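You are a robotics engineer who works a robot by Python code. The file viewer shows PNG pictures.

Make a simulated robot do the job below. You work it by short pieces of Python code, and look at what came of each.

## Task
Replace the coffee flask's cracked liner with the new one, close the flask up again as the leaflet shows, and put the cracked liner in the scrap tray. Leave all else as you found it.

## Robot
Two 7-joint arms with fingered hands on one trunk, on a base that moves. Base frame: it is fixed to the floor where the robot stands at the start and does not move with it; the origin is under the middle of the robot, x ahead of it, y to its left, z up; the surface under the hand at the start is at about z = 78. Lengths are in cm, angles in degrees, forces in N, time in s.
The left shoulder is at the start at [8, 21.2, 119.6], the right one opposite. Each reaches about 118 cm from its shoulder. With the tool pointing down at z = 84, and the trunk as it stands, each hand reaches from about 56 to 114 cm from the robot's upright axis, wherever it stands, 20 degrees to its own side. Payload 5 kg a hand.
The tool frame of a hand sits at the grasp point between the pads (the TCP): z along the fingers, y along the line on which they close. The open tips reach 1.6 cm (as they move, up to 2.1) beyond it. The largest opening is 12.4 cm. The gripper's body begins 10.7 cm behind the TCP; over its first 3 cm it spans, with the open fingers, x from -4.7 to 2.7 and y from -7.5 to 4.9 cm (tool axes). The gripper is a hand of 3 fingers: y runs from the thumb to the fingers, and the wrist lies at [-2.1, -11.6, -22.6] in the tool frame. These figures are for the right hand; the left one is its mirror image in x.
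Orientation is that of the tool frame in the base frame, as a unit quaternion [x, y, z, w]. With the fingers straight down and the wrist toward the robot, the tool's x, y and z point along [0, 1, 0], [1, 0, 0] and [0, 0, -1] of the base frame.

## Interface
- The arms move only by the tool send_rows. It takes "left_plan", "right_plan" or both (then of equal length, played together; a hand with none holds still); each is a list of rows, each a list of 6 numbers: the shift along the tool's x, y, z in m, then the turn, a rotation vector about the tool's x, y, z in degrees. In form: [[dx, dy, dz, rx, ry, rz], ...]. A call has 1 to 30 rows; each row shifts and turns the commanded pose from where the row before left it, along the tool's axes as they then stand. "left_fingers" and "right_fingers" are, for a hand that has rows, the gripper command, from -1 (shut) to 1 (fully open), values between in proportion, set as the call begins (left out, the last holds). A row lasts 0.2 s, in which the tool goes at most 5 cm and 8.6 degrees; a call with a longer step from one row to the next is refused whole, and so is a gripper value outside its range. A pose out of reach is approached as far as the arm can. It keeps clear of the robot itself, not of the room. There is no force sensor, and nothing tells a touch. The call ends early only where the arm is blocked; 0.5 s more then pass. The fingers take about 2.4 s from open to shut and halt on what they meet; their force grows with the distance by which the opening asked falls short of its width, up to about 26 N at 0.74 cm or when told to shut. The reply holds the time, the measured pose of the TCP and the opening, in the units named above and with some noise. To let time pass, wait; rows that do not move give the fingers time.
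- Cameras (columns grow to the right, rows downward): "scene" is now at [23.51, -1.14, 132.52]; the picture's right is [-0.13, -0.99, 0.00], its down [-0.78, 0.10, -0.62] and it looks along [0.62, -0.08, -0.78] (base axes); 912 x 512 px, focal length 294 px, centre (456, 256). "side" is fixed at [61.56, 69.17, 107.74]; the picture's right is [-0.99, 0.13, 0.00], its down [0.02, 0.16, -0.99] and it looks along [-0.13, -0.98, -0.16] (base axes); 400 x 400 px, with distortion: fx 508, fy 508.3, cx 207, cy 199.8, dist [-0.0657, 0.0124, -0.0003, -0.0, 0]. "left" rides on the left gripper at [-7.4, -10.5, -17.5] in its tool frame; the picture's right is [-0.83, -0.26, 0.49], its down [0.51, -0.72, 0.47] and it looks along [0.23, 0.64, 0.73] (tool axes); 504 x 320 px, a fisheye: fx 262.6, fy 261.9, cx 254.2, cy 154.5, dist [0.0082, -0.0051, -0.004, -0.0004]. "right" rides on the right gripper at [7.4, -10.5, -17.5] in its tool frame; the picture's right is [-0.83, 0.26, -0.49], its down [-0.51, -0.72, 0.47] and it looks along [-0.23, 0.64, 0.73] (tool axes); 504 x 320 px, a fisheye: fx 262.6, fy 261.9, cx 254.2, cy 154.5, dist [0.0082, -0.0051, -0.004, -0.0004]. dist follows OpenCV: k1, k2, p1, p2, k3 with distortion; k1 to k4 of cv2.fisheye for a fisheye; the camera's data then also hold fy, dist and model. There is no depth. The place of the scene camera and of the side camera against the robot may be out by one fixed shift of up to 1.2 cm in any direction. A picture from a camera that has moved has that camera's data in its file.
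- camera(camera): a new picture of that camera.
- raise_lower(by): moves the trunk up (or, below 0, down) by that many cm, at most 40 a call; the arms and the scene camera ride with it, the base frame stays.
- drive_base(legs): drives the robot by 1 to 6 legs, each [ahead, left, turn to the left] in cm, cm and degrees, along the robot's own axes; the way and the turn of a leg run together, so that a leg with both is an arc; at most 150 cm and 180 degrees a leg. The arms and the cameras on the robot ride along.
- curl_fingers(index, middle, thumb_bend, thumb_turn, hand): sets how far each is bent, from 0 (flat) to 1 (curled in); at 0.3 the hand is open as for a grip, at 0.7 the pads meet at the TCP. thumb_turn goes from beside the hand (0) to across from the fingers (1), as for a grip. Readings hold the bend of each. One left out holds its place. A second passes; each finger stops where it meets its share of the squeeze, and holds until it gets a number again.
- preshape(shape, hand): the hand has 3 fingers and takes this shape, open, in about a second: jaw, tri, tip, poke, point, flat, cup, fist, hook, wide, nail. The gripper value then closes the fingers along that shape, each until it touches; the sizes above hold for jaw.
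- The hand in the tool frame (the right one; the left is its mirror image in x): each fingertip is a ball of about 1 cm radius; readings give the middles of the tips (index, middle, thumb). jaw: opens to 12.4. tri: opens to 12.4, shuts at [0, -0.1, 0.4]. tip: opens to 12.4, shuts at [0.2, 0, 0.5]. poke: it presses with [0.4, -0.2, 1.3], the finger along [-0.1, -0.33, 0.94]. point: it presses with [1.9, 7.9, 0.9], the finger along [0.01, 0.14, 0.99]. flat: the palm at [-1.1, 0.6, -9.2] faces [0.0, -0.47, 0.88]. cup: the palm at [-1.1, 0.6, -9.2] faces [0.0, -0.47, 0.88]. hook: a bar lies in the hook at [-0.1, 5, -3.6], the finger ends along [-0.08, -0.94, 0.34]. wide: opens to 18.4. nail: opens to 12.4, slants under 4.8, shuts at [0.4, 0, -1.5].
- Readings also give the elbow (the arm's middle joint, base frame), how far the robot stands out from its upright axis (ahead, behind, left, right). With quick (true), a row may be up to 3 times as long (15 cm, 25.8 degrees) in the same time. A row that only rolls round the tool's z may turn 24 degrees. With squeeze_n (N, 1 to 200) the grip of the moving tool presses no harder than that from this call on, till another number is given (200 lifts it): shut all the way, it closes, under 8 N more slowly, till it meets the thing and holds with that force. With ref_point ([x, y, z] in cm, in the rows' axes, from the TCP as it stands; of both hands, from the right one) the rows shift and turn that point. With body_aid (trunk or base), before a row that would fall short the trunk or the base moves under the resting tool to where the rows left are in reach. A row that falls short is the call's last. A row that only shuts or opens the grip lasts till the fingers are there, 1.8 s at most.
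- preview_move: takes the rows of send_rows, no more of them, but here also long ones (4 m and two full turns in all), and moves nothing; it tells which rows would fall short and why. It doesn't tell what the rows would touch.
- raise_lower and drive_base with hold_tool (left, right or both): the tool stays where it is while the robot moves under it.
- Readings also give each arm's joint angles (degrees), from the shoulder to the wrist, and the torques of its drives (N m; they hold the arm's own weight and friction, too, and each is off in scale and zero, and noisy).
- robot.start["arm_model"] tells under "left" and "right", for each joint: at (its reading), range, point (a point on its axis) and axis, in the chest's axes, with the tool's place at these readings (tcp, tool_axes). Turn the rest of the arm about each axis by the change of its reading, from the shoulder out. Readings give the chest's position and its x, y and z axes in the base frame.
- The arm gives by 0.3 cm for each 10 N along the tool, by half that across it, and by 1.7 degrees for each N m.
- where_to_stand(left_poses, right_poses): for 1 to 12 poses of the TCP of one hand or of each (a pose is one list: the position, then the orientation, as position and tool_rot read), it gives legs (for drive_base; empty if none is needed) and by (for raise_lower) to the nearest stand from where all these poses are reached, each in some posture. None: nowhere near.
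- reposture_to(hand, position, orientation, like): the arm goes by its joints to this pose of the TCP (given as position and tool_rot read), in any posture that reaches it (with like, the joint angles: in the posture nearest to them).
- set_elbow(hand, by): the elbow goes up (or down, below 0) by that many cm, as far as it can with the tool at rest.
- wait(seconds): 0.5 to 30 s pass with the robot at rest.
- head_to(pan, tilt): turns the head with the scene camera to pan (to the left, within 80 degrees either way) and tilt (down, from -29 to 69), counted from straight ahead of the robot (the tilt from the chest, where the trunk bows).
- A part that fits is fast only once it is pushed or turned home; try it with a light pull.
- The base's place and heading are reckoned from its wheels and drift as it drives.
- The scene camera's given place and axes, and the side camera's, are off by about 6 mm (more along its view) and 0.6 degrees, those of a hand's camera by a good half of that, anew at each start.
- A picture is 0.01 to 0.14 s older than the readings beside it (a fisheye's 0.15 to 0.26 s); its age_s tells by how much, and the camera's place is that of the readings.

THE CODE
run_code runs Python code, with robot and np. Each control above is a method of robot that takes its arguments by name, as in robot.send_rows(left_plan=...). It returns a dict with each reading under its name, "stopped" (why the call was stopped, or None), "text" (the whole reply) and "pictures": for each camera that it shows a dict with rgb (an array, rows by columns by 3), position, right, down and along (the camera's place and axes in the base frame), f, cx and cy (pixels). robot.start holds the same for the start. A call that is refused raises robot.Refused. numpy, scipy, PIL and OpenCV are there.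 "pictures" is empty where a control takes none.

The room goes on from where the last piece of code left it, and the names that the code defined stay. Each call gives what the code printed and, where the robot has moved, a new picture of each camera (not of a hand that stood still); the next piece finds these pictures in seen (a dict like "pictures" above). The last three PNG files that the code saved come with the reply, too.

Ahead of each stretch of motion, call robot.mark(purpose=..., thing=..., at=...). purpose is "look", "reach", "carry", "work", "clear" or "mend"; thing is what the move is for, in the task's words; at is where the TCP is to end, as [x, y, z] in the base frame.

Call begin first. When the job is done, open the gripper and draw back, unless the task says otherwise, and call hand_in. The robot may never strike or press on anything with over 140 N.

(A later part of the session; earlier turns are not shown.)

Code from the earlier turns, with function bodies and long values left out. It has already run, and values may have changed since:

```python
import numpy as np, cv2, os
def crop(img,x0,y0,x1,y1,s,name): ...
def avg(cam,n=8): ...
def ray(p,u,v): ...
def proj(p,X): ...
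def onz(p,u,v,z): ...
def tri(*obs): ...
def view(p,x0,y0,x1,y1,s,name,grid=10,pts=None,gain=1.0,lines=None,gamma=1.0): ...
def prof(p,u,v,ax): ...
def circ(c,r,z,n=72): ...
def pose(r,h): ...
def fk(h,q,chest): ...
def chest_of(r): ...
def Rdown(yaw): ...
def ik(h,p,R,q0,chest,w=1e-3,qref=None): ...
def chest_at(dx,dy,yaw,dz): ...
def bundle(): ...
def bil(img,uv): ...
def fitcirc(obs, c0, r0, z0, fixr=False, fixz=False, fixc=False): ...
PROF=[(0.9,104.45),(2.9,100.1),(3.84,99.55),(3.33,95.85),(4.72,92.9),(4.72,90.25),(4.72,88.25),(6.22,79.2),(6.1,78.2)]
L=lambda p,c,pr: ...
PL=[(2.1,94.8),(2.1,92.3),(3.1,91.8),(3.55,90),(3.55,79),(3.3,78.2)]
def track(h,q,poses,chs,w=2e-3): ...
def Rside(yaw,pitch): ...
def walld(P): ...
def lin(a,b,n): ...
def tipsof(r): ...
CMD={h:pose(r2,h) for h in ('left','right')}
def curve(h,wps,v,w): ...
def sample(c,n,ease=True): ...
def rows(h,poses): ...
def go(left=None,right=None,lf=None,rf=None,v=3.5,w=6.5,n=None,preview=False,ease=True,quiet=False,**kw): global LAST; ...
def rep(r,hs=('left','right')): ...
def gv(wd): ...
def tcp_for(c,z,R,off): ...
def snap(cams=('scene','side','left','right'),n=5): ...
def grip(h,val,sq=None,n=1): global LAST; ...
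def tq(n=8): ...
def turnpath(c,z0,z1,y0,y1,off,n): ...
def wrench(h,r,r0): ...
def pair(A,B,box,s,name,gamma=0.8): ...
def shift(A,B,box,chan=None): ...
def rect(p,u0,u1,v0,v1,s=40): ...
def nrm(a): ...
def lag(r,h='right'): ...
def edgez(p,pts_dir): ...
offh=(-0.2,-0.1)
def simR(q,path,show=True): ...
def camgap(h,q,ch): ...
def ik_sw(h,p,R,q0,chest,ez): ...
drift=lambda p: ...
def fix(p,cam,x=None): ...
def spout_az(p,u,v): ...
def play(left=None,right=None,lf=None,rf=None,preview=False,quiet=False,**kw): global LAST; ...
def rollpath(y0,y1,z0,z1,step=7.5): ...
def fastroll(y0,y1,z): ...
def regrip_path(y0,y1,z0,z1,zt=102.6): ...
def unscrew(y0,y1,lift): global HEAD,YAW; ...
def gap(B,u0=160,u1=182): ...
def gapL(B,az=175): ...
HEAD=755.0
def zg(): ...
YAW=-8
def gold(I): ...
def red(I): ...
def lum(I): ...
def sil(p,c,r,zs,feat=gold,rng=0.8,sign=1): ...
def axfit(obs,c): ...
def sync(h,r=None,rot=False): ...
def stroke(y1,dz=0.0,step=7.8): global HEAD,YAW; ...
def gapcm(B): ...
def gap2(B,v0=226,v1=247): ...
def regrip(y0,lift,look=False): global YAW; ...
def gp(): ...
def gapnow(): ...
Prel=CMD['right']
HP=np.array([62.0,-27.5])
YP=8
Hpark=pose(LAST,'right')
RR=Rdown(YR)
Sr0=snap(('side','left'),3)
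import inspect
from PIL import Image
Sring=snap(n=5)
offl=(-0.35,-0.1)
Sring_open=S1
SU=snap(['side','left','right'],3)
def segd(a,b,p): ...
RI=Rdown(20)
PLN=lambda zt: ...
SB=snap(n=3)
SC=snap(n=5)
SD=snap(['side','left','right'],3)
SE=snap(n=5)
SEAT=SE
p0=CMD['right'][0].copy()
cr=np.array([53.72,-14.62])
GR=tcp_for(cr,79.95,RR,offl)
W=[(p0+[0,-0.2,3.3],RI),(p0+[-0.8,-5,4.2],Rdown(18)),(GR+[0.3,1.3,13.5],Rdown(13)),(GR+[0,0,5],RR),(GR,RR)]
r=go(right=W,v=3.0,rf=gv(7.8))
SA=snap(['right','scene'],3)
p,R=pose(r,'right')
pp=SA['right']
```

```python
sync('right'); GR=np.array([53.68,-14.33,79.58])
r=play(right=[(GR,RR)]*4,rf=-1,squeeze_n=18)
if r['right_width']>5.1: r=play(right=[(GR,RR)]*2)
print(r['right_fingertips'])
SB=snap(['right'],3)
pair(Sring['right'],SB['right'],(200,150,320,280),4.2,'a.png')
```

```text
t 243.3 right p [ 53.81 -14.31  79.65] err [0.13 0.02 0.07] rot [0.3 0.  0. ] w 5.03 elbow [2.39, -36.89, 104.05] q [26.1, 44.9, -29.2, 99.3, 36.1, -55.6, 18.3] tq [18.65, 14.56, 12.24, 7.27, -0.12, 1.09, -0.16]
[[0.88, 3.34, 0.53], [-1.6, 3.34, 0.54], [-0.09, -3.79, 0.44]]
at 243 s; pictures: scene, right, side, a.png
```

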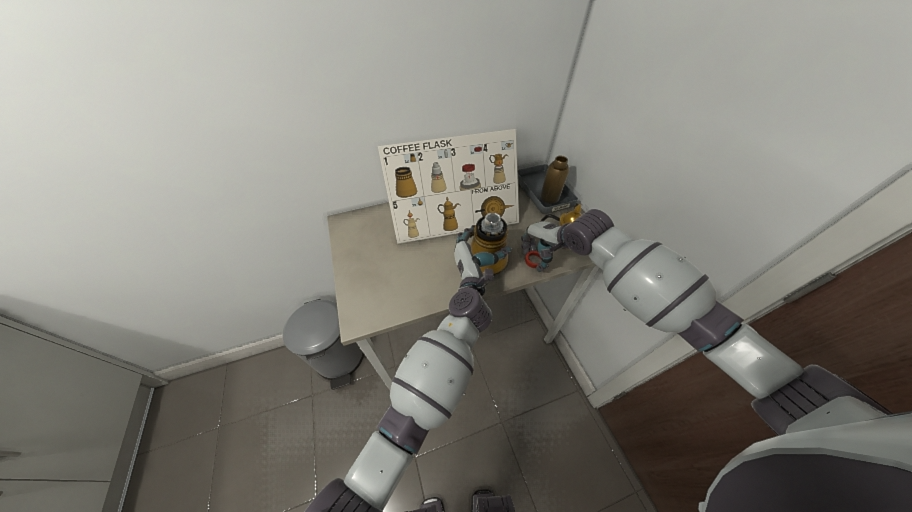

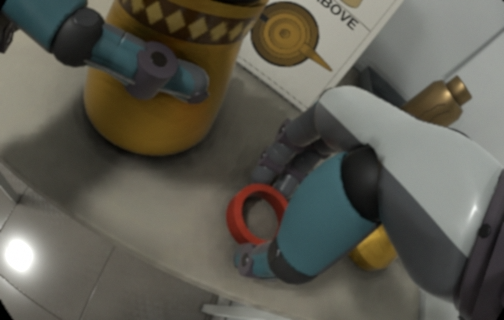

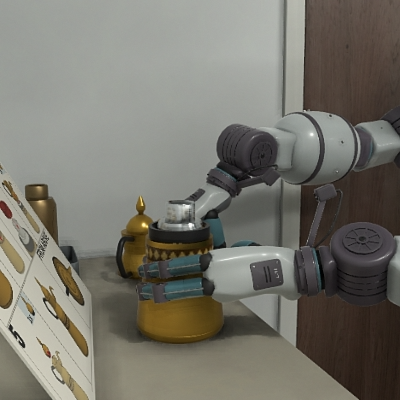

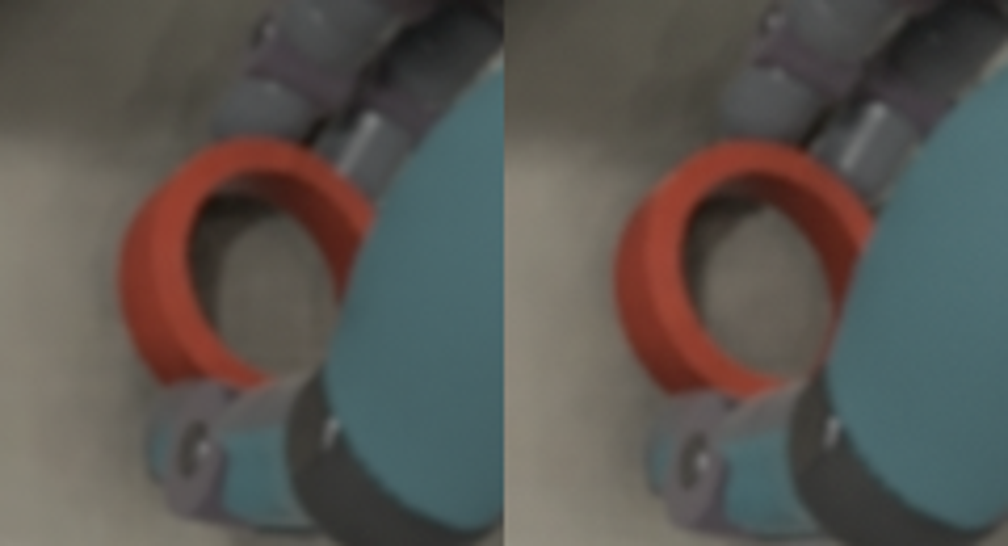

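```python
axn=np.array([56.36,-0.27]); offr2=(-0.35,-0.2)
p0=CMD['right'][0].copy()
GA=tcp_for(axn,98.4,RR,offr2)
robot.mark(purpose='carry',thing='red ring',at=tcp_for(axn,95.2,RR,offr2).round(1).tolist())
W=[(p0+[0,0,1.0],RR),(p0+[0,0,5],RR),(p0+[0.3,1.5,14],RR),(GA+[-0.8,-5,1.6],RR),(GA,RR)]
r=go(right=W,v=2.8)
SA=snap(n=5); p,R=pose(r,'right'); print(r['right_fingertips'])
zb=p[2]-1.55; cc=(p+R.apply([*offr2,0]))[:2]; print(cc,zb)
for c,box,s in (('side',(145,165,215,235),12),('left',(290,60,420,200),6.5),('right',(215,170,305,260),9)):
    pp=SA[c]; view(pp,*box,s,c+'.png',grid=10,lines=L(pp,axn,[(2.05,96.15)])+L(pp,cc,[(2.78,zb),(2.78,zb+1.55)]),gamma=0.8)
```

```text
t 246.5 right p [56.68  0.14 98.32] err [ 0.2   0.03 -0.08] rot [0.4 0.3 0. ] w 4.59 elbow [13.89, -31.29, 105.26] q [43.7, 36.5, -34.3, 110.8, 33.6, -81.6, 29.4] tq [26.43, 6.59, 12.42, 7.25, -0.24, 1.38, -0.18]
[[0.72, 3.2, 0.45], [-1.52, 3.14, 0.58], [0.0, -3.6, 0.39]]
[56.55725551 -0.24396627] 96.77
at 247 s; pictures: scene, right, side, side.png, left.png, right.png
```

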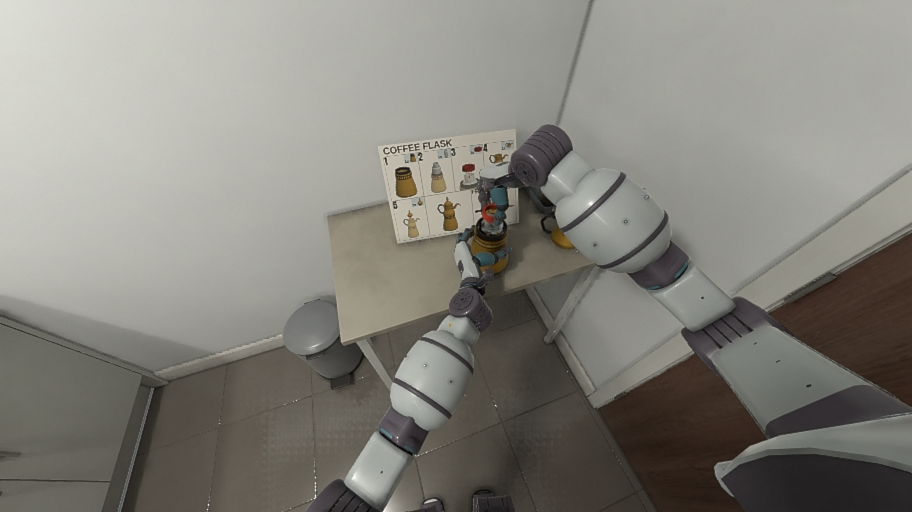

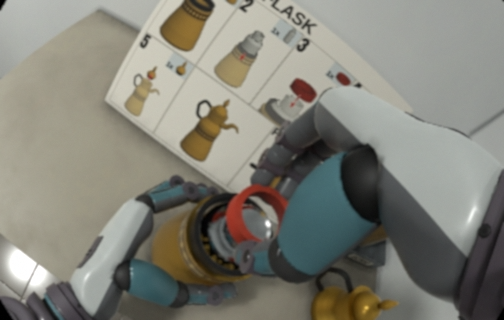

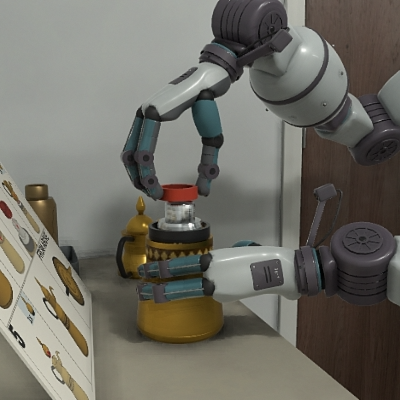

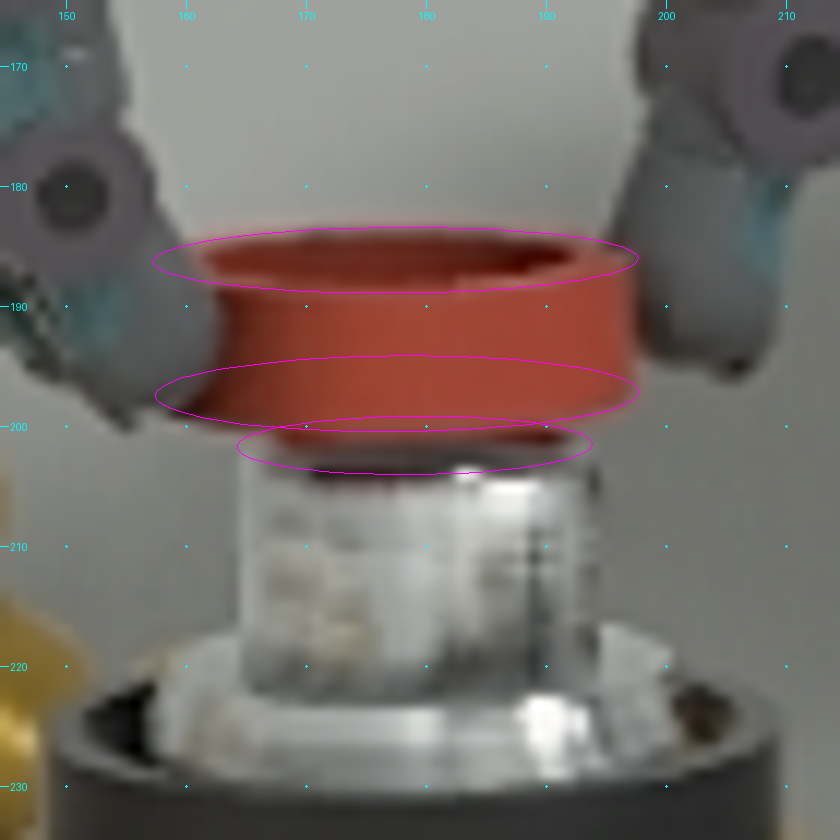

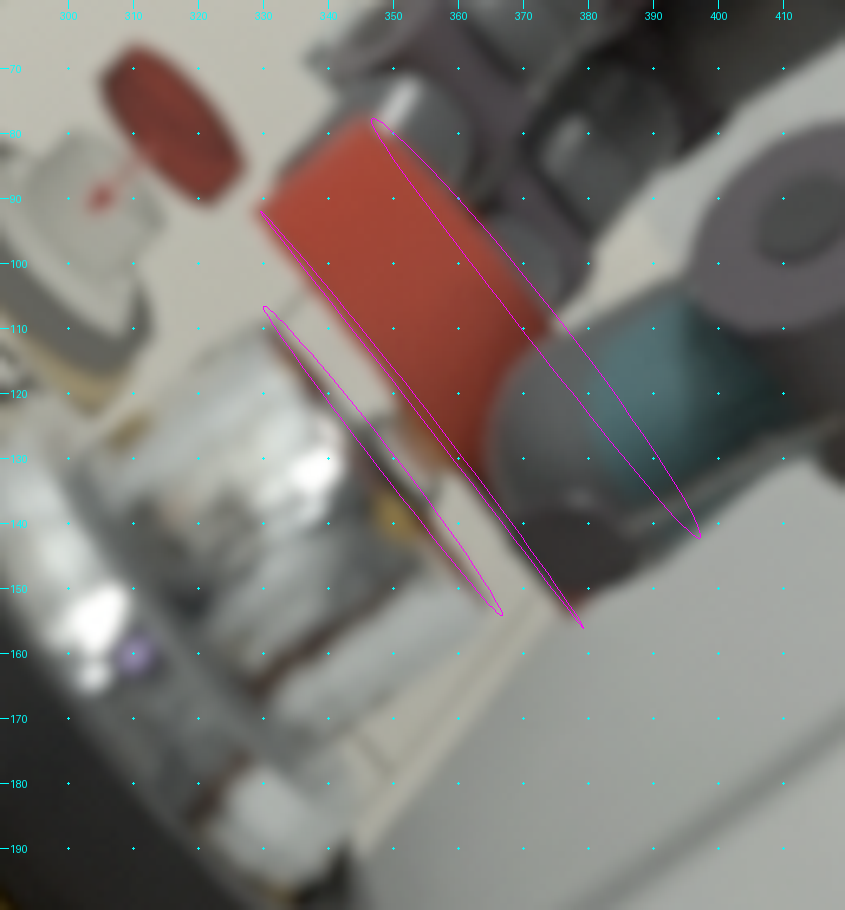

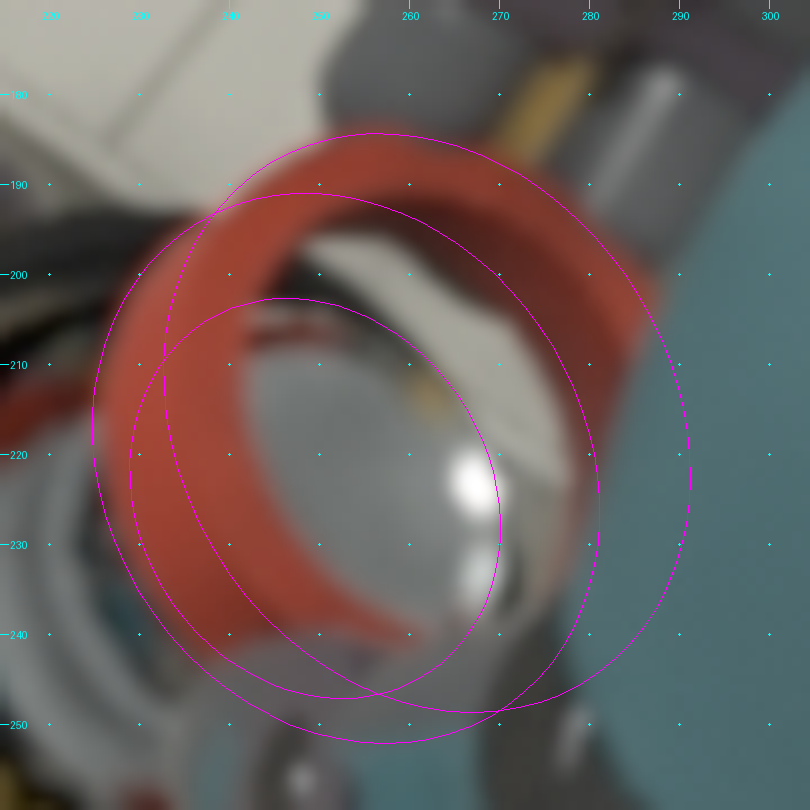

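```python
def unwarp(p,c,zr,tr,s=60):
    d=np.array(c)-p['position'][:2]; D=np.linalg.norm(d); d/=D; n=np.array([-d[1],d[0]])
    ts=np.arange(tr,-tr,-1/s); zs=np.arange(zr[1],zr[0],-1/s)
    T,Z=np.meshgrid(ts,zs); X=np.c_[np.array(c)+np.outer(T.ravel(),n),Z.ravel()]
    uv=proj(p,X).astype(np.float32)
    im=cv2.remap(p['rgb'].astype(np.uint8),uv[:,0].reshape(T.shape),uv[:,1].reshape(T.shape),cv2.INTER_CUBIC)
    return im,n,ts,zs
from PIL import ImageDraw
def showun(p,c,zr,tr,name,s=110,marks=(),gamma=0.9):
    im,n,ts,zs=unwarp(p,c,zr,tr,s)
    I=Image.fromarray((255*(im/255.)**gamma).astype(np.uint8)); d=ImageDraw.Draw(I)
    for t in np.arange(-int(tr),int(tr)+0.1,0.5):
        x=(tr-t)*s; d.line([(x,0),(x,8)],fill=(0,255,255)); d.text((x-8,10),'%.1f'%t,fill=(0,255,255))
    for z in np.arange(np.ceil(zr[0]),zr[1],1):
        y=(zr[1]-z)*s; d.line([(0,y),(8,y)],fill=(0,255,255)); d.text((10,y-5),'%.0f'%z,fill=(0,255,255))
    for t,z0,z1 in marks:
        for sg in (1,-1):
            x=(tr-sg*t)*s
            for y in np.arange((zr[1]-z1)*s,(zr[1]-z0)*s,10): d.line([(x,y),(x,y+3)],fill=(255,0,255))
    I.save(name); return n
print(showun(SA['left'],axn,(91.5,99),4.8,'a.png',marks=[(2.06,93.7,96.2),(2.81,96.7,98.3),(4.33,91.8,93)]))
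print(showun(SA['side'],axn,(91.5,99),4.8,'b.png',marks=[(2.05,93.7,96.2),(2.78,96.7,98.3),(4.22,91.8,93)]))
print(showun(Sring['left'],axn,(91.5,99),4.8,'c.png',marks=[(2.06,93.7,96.2),(2.81,96.7,98.3),(4.33,91.8,93)]))
```

```text
[0.26375422 0.96458992]
[ 0.99668204 -0.08139358]
[0.25950418 0.96574198]
at 247 s; pictures: a.png, b.png, c.png
```

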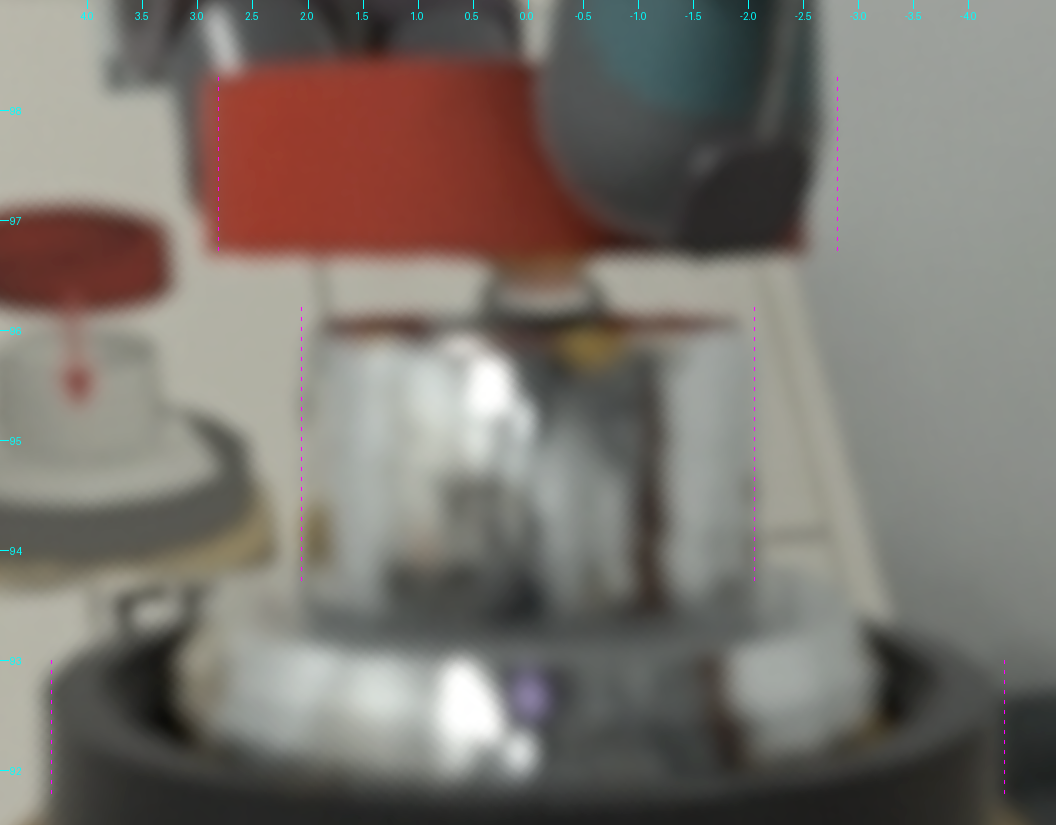

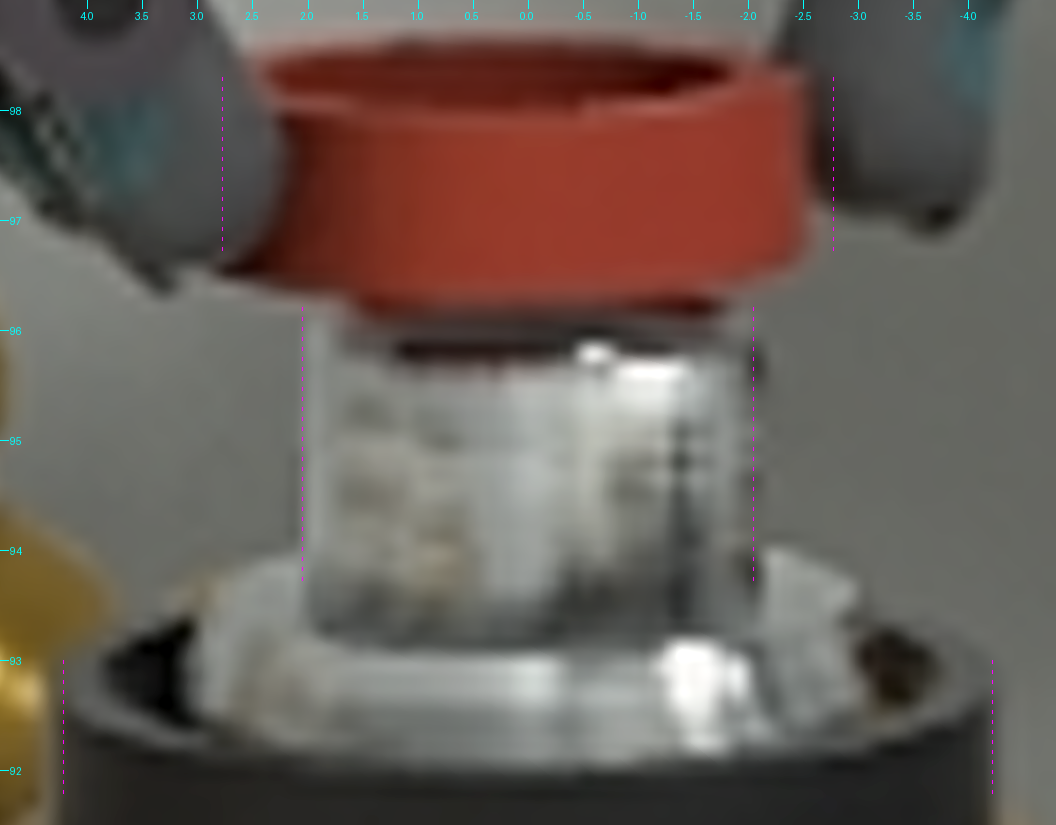

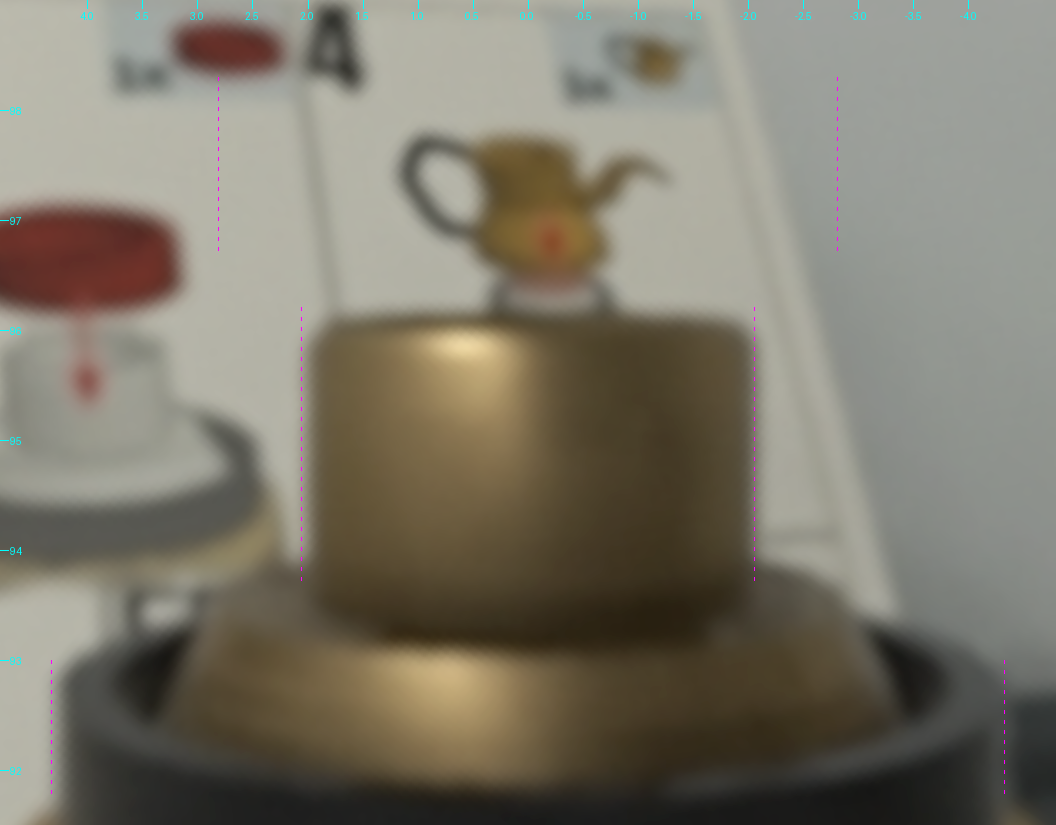

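```python
sync('right'); p0=CMD['right'][0].copy(); d=np.array([-0.26,-0.17,0])
r=play(right=[(p0+d*f-[0,0,z],RR) for f,z in ((0.8,0.1),(1,0.25),(1,0.55),(1,0.85),(1,1.1))])
SB=snap(['side','left','right'],5)
print('lag',lag(r),'in hand',shift(SA['right'],SB['right'],(225,182,285,200)))
showun(SB['left'],axn,(91.5,99),4.8,'a.png',marks=[(2.06,93.7,96.2),(2.75,95.6,97.2)])
showun(SB['side'],axn,(91.5,99),4.8,'b.png',marks=[(2.05,93.7,96.2),(2.76,95.6,97.2)])
```

```text
t 247.9 right p [ 5.637e+01 -7.000e-02  9.723e+01] err [-0.05 -0.04  0.01] rot [0.4 0.3 0. ] w 4.58 elbow [13.38, -31.23, 104.6] q [42.6, 36.8, -34.3, 110.8, 33.1, -80.5, 29.3] tq [26.16, 6.38, 13.85, 6.83, -0.64, 1.28, -0.02]
lag -0.010000000000005116 in hand [-0.02 -0.09]
at 248 s; pictures: scene, right, side, a.png, b.png
```

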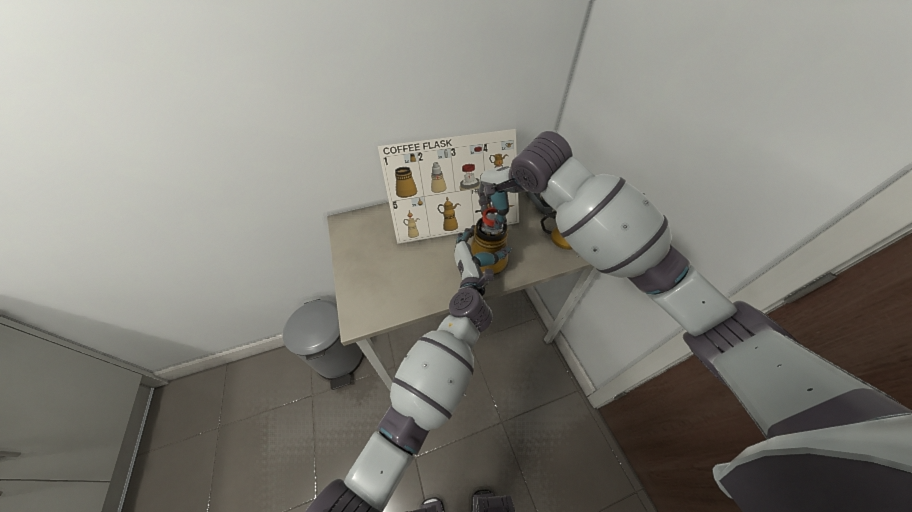

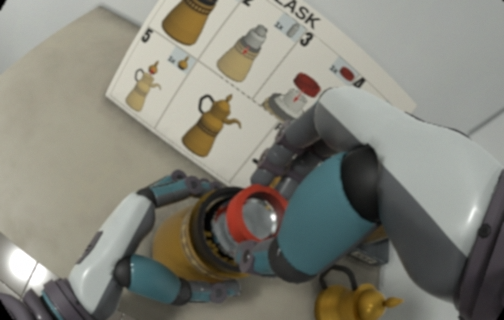

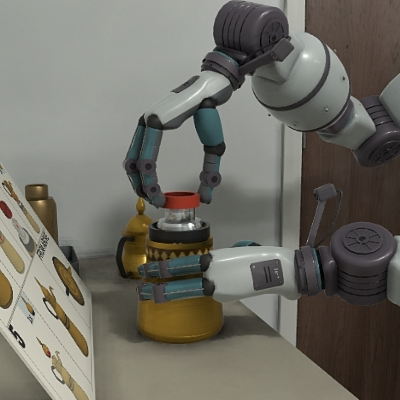

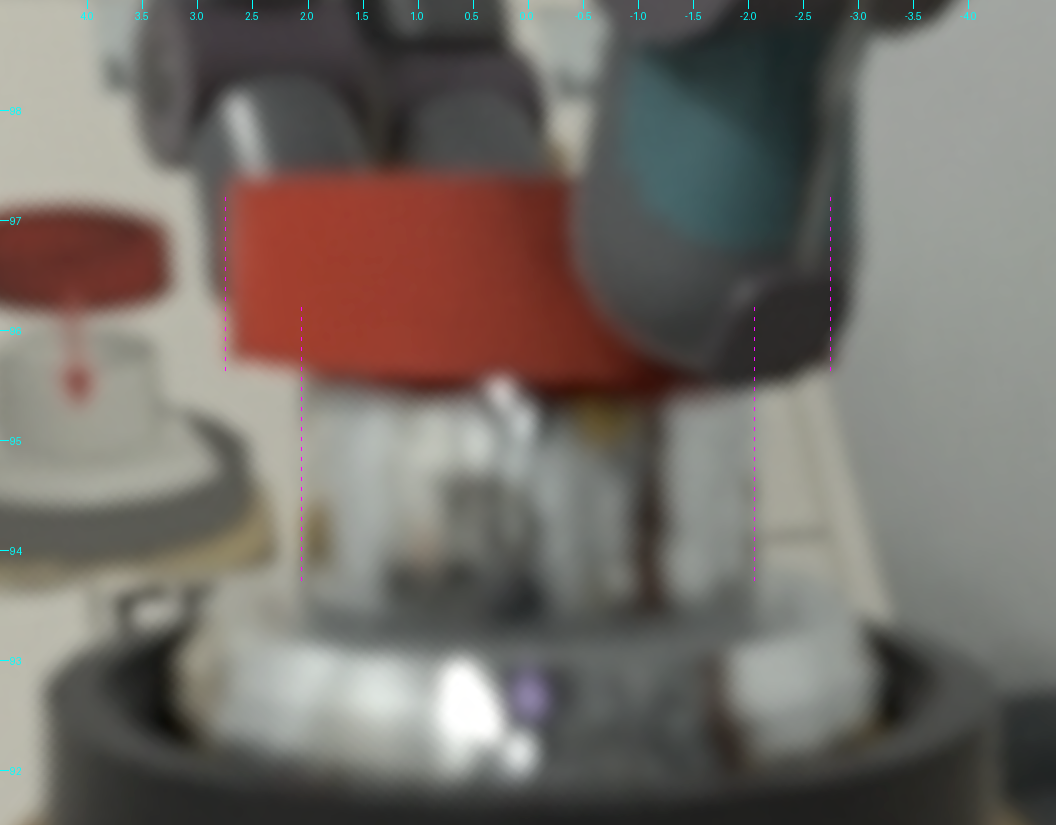

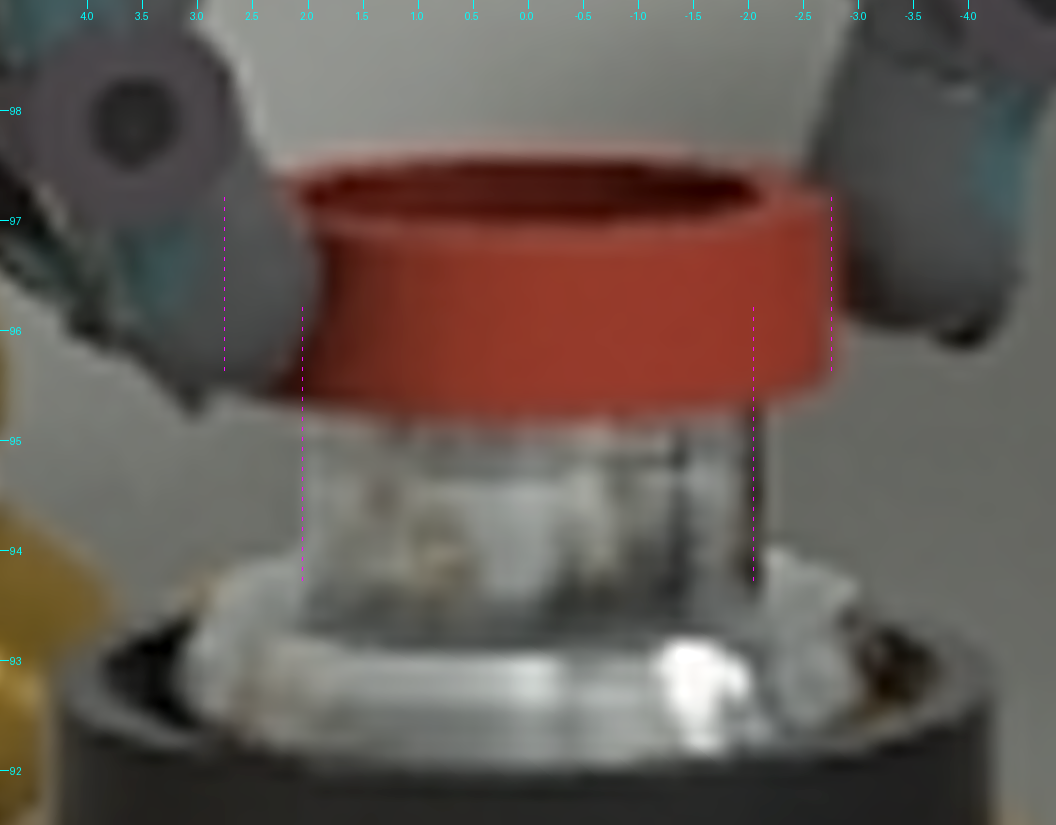

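```python
p0=CMD['right'][0].copy()+[0.03,0.02,0]
r=play(right=[(np.r_[p0[:2],z],RR) for z in (96.8,96.2,95.6,95.2,94.95,94.85)])
SC=snap(['side','left','right'],5)
print('lag',lag(r),'in hand',shift(SA['right'],SC['right'],(225,182,285,200)))
showun(SC['left'],axn,(91.5,98),4.8,'a.png',marks=[(2.75,93.7,95.25)])
showun(SC['side'],axn,(91.5,98),4.8,'b.png',marks=[(2.76,93.7,95.25)])
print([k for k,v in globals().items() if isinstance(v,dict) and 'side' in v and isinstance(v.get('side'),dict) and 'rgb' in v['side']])
```

```text
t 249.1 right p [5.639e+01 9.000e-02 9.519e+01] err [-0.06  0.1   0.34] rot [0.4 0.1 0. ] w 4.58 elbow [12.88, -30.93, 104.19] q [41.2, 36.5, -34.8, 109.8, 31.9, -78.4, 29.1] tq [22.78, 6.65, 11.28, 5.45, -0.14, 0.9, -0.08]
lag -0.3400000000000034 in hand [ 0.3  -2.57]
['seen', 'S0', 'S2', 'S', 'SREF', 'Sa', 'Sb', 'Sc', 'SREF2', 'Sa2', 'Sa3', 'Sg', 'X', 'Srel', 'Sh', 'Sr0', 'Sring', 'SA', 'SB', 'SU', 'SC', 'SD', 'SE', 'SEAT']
at 249 s; pictures: scene, right, side, a.png, b.png
```

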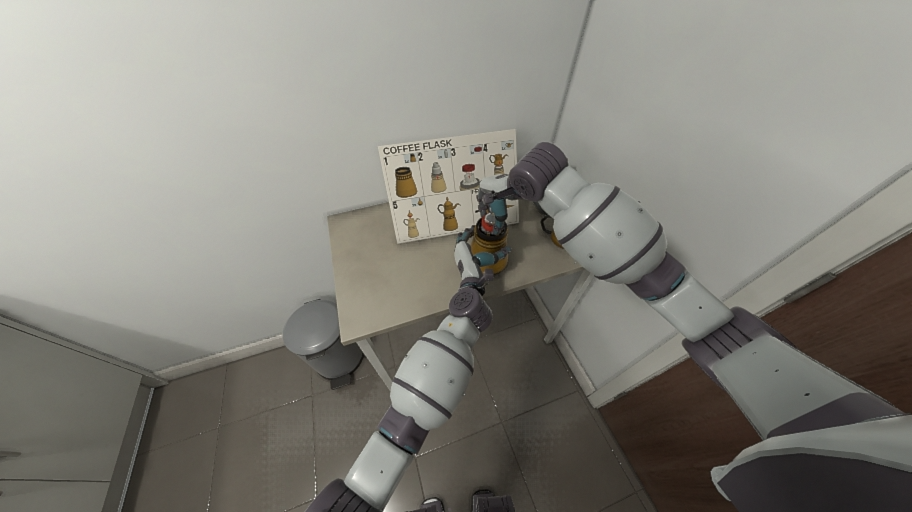

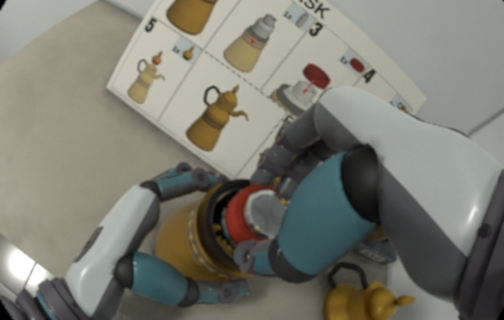

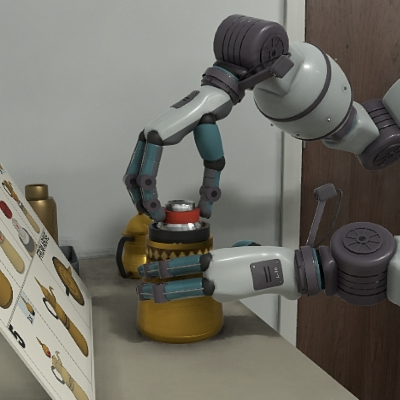

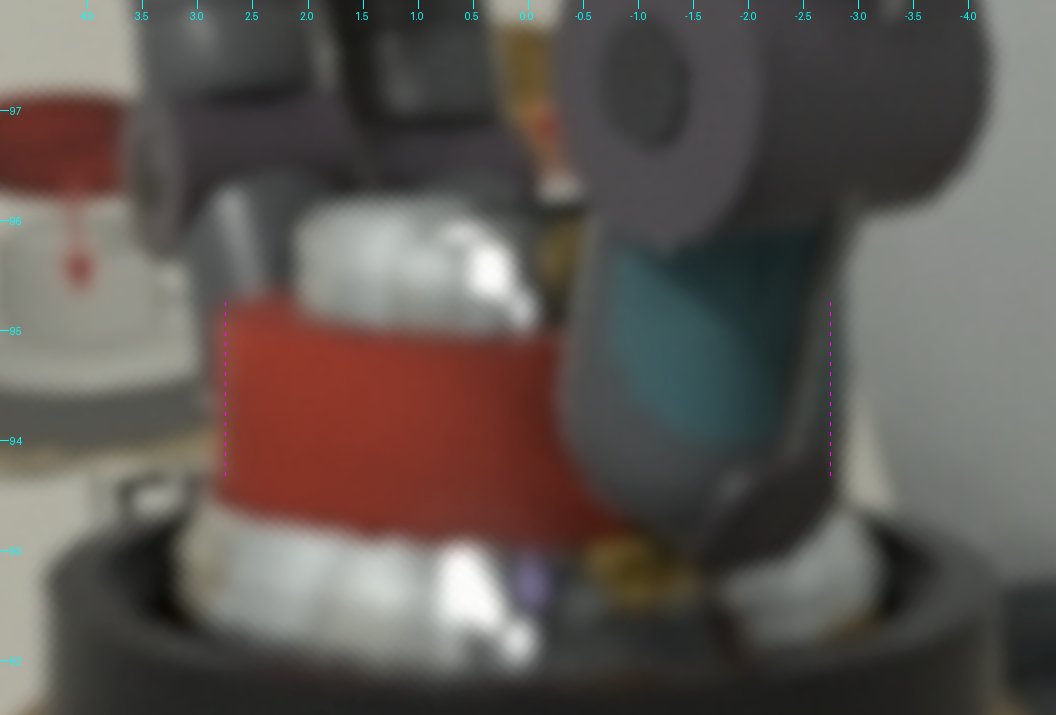

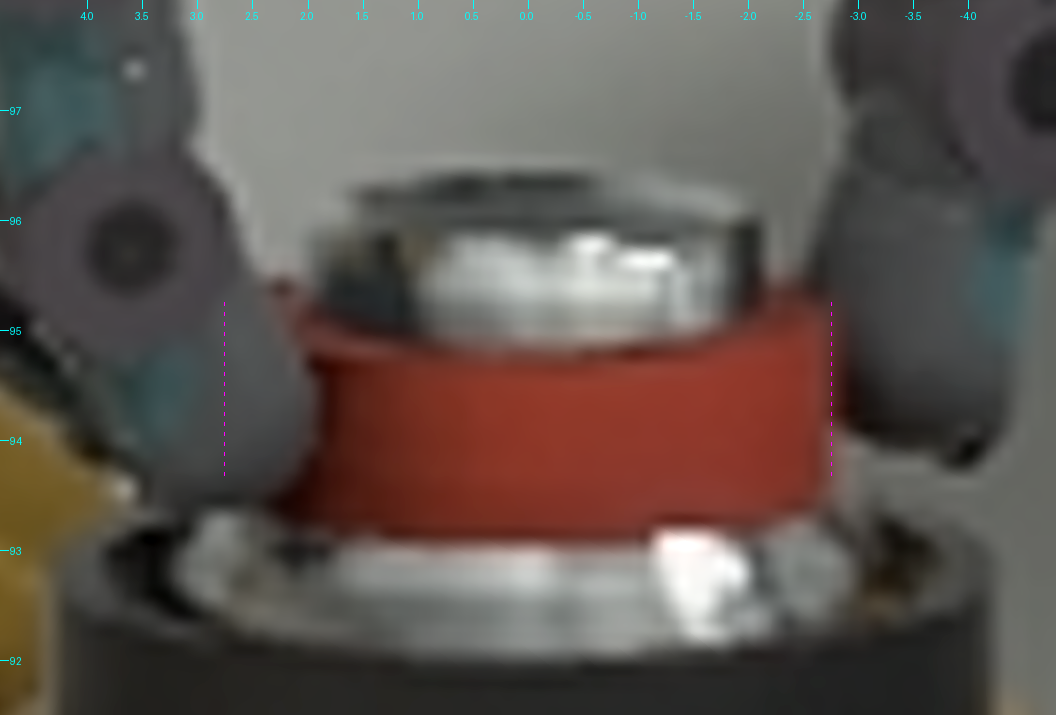

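```python
robot.mark(purpose='clear',thing='red ring',at=[56.4,0,99.5])
r=play(right=[(np.r_[p0[:2],z],RR) for z in (95.1,95.2,95.25)],rf=gv(9.3))
SD=snap(n=5); SRING2=SD
pair(Sr0['side'],SD['side'],(140,180,220,250),6,'a.png')
print(PROF); print(PL); print(Prel, Hpark, YP, HEAD, YAW, offh)
pp=SD['side']
showun(pp,HP,(77,95),9,'b.png',s=55,marks=[(3.2,82,88)])
showun(SD['left'],HP,(77,95),11,'c.png',s=45,marks=[(3.2,82,88)])
```

```text
t 250.2 right p [56.32  0.18 95.23] err [-0.13  0.19 -0.02] rot [0.3 0.4 0. ] w 6.22 elbow [12.76, -31.26, 104.49] q [41.2, 36.6, -34.7, 109.9, 32.0, -78.6, 29.2] tq [26.4, 6.1, 13.19, 7.39, -0.19, 1.25, -0.1]
[(0.9, 104.45), (2.9, 100.1), (3.84, 99.55), (3.33, 95.85), (4.72, 92.9), (4.72, 90.25), (4.72, 88.25), (6.22, 79.2), (6.1, 78.2)]
[(2.1, 94.8), (2.1, 92.3), (3.1, 91.8), (3.55, 90), (3.55, 79), (3.3, 78.2)]
(array([56.63566878, -0.2008317 , 99.40444444]), Rotation.from_matrix(array([[-0.61566148,  0.78801075,  0.        ],
                            [ 0.78801075,  0.61566148,  0.        ],
                            [ 0.        ,  0.        , -1.        ]]))) (array([ 62.19, -27.32,  84.92]), Rotation.from_matrix(array([[-0.13684074,  0.9905916 ,  0.00170171],
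                            [ 0.9905836 ,  0.13684674, -0.0041353 ],
                            [-0.00432926,  0.00111981, -0.99999   ]]))) 8 1084.0 38 (-0.2, -0.1)
at 251 s; pictures: scene, right, side, a.png, b.png, c.png
```

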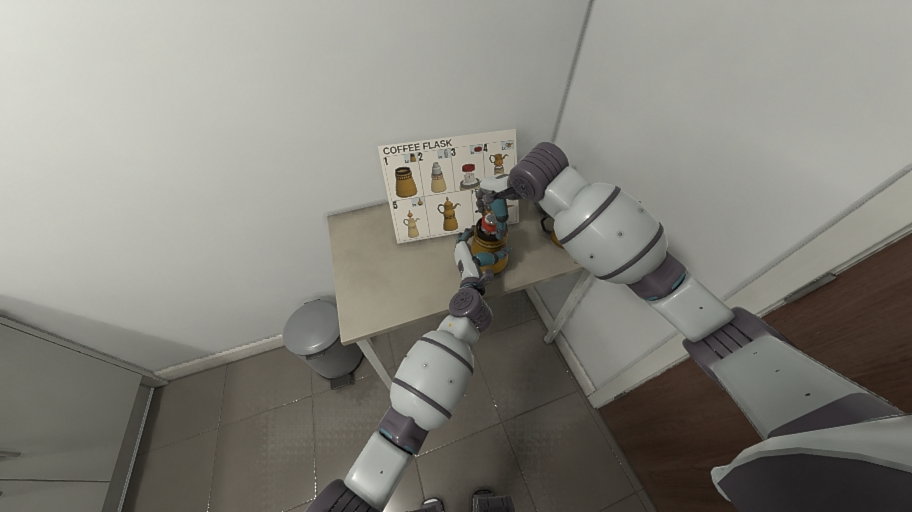

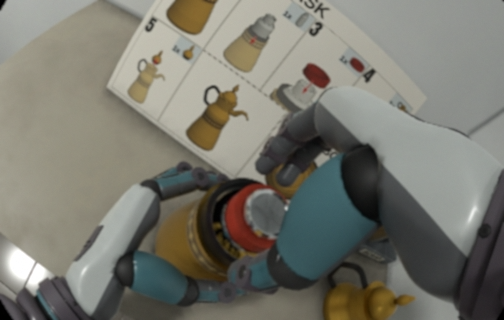

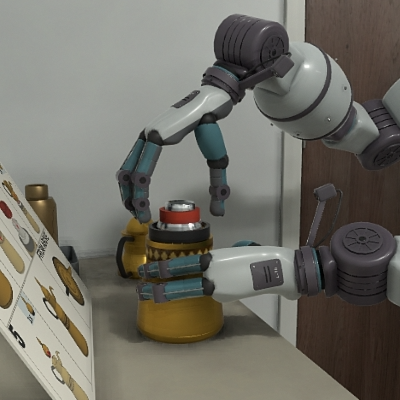

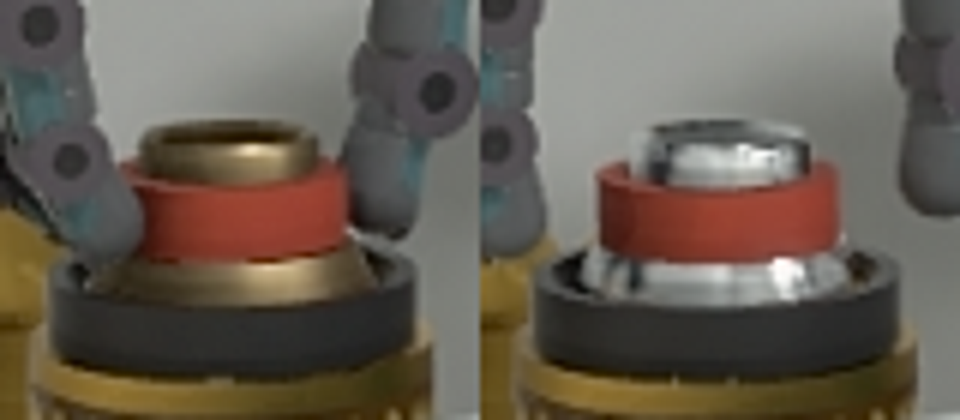

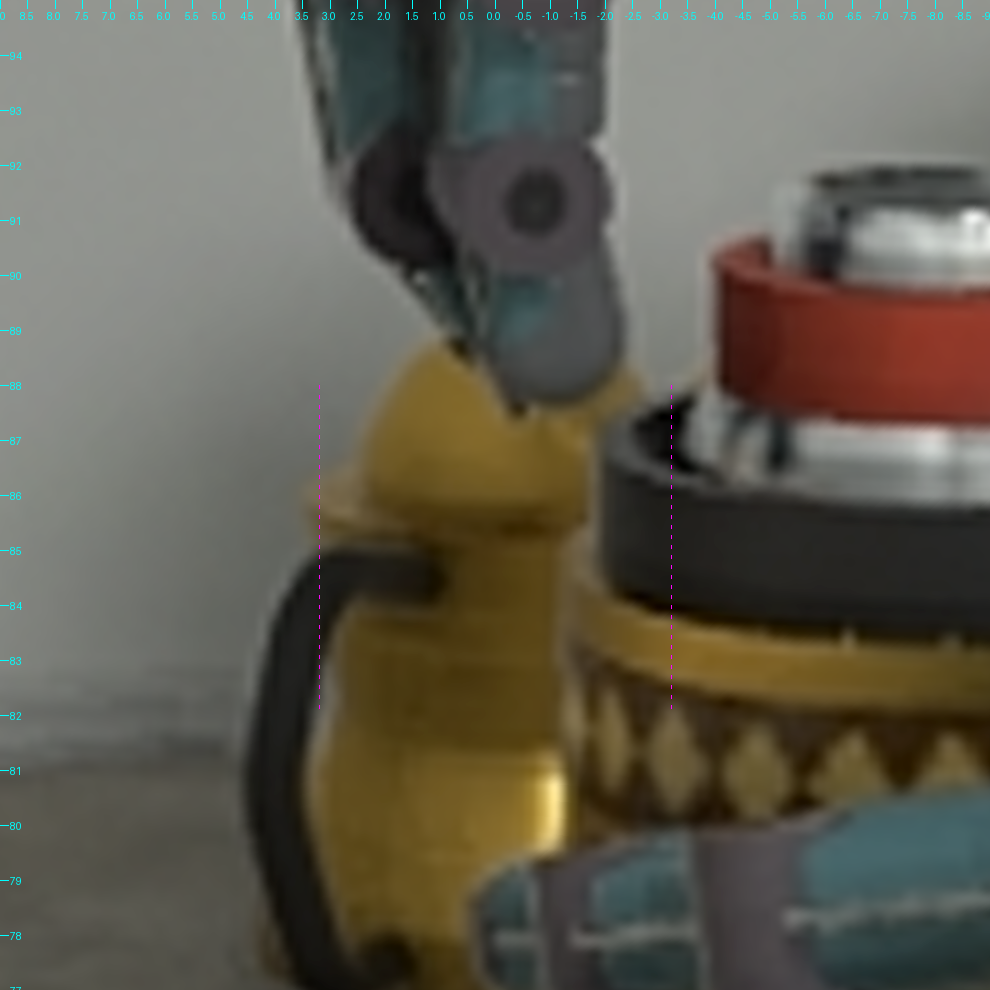

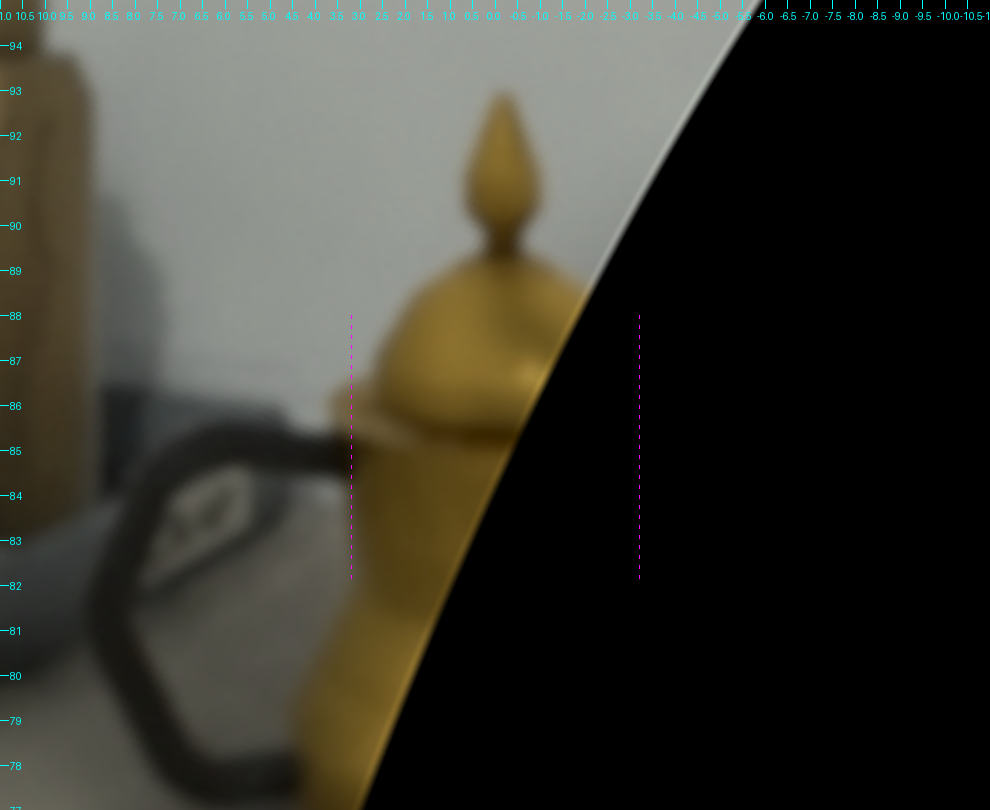

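```python
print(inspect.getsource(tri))
showun(SEAT['side'] if 0 else SU['side'],HP,(84,95),5,'a.png',s=80)
showun(SU['scene'],HP,(76,95),12,'b.png',s=40)
showun(SU['right'],HP,(76,95),12,'c.png',s=40)
for p in (SU['side'],SD['left'],SU['scene'],SU['right']):
    print(unwarp(p,HP,(84,85),1)[1], p['position'])
```

```text
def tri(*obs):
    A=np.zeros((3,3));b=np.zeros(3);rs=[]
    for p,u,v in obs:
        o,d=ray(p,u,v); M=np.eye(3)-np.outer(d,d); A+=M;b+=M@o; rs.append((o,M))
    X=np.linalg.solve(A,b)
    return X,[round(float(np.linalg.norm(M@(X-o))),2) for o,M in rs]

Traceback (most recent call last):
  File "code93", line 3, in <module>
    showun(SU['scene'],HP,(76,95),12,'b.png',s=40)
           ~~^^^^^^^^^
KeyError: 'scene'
at 251 s; pictures: a.png
```

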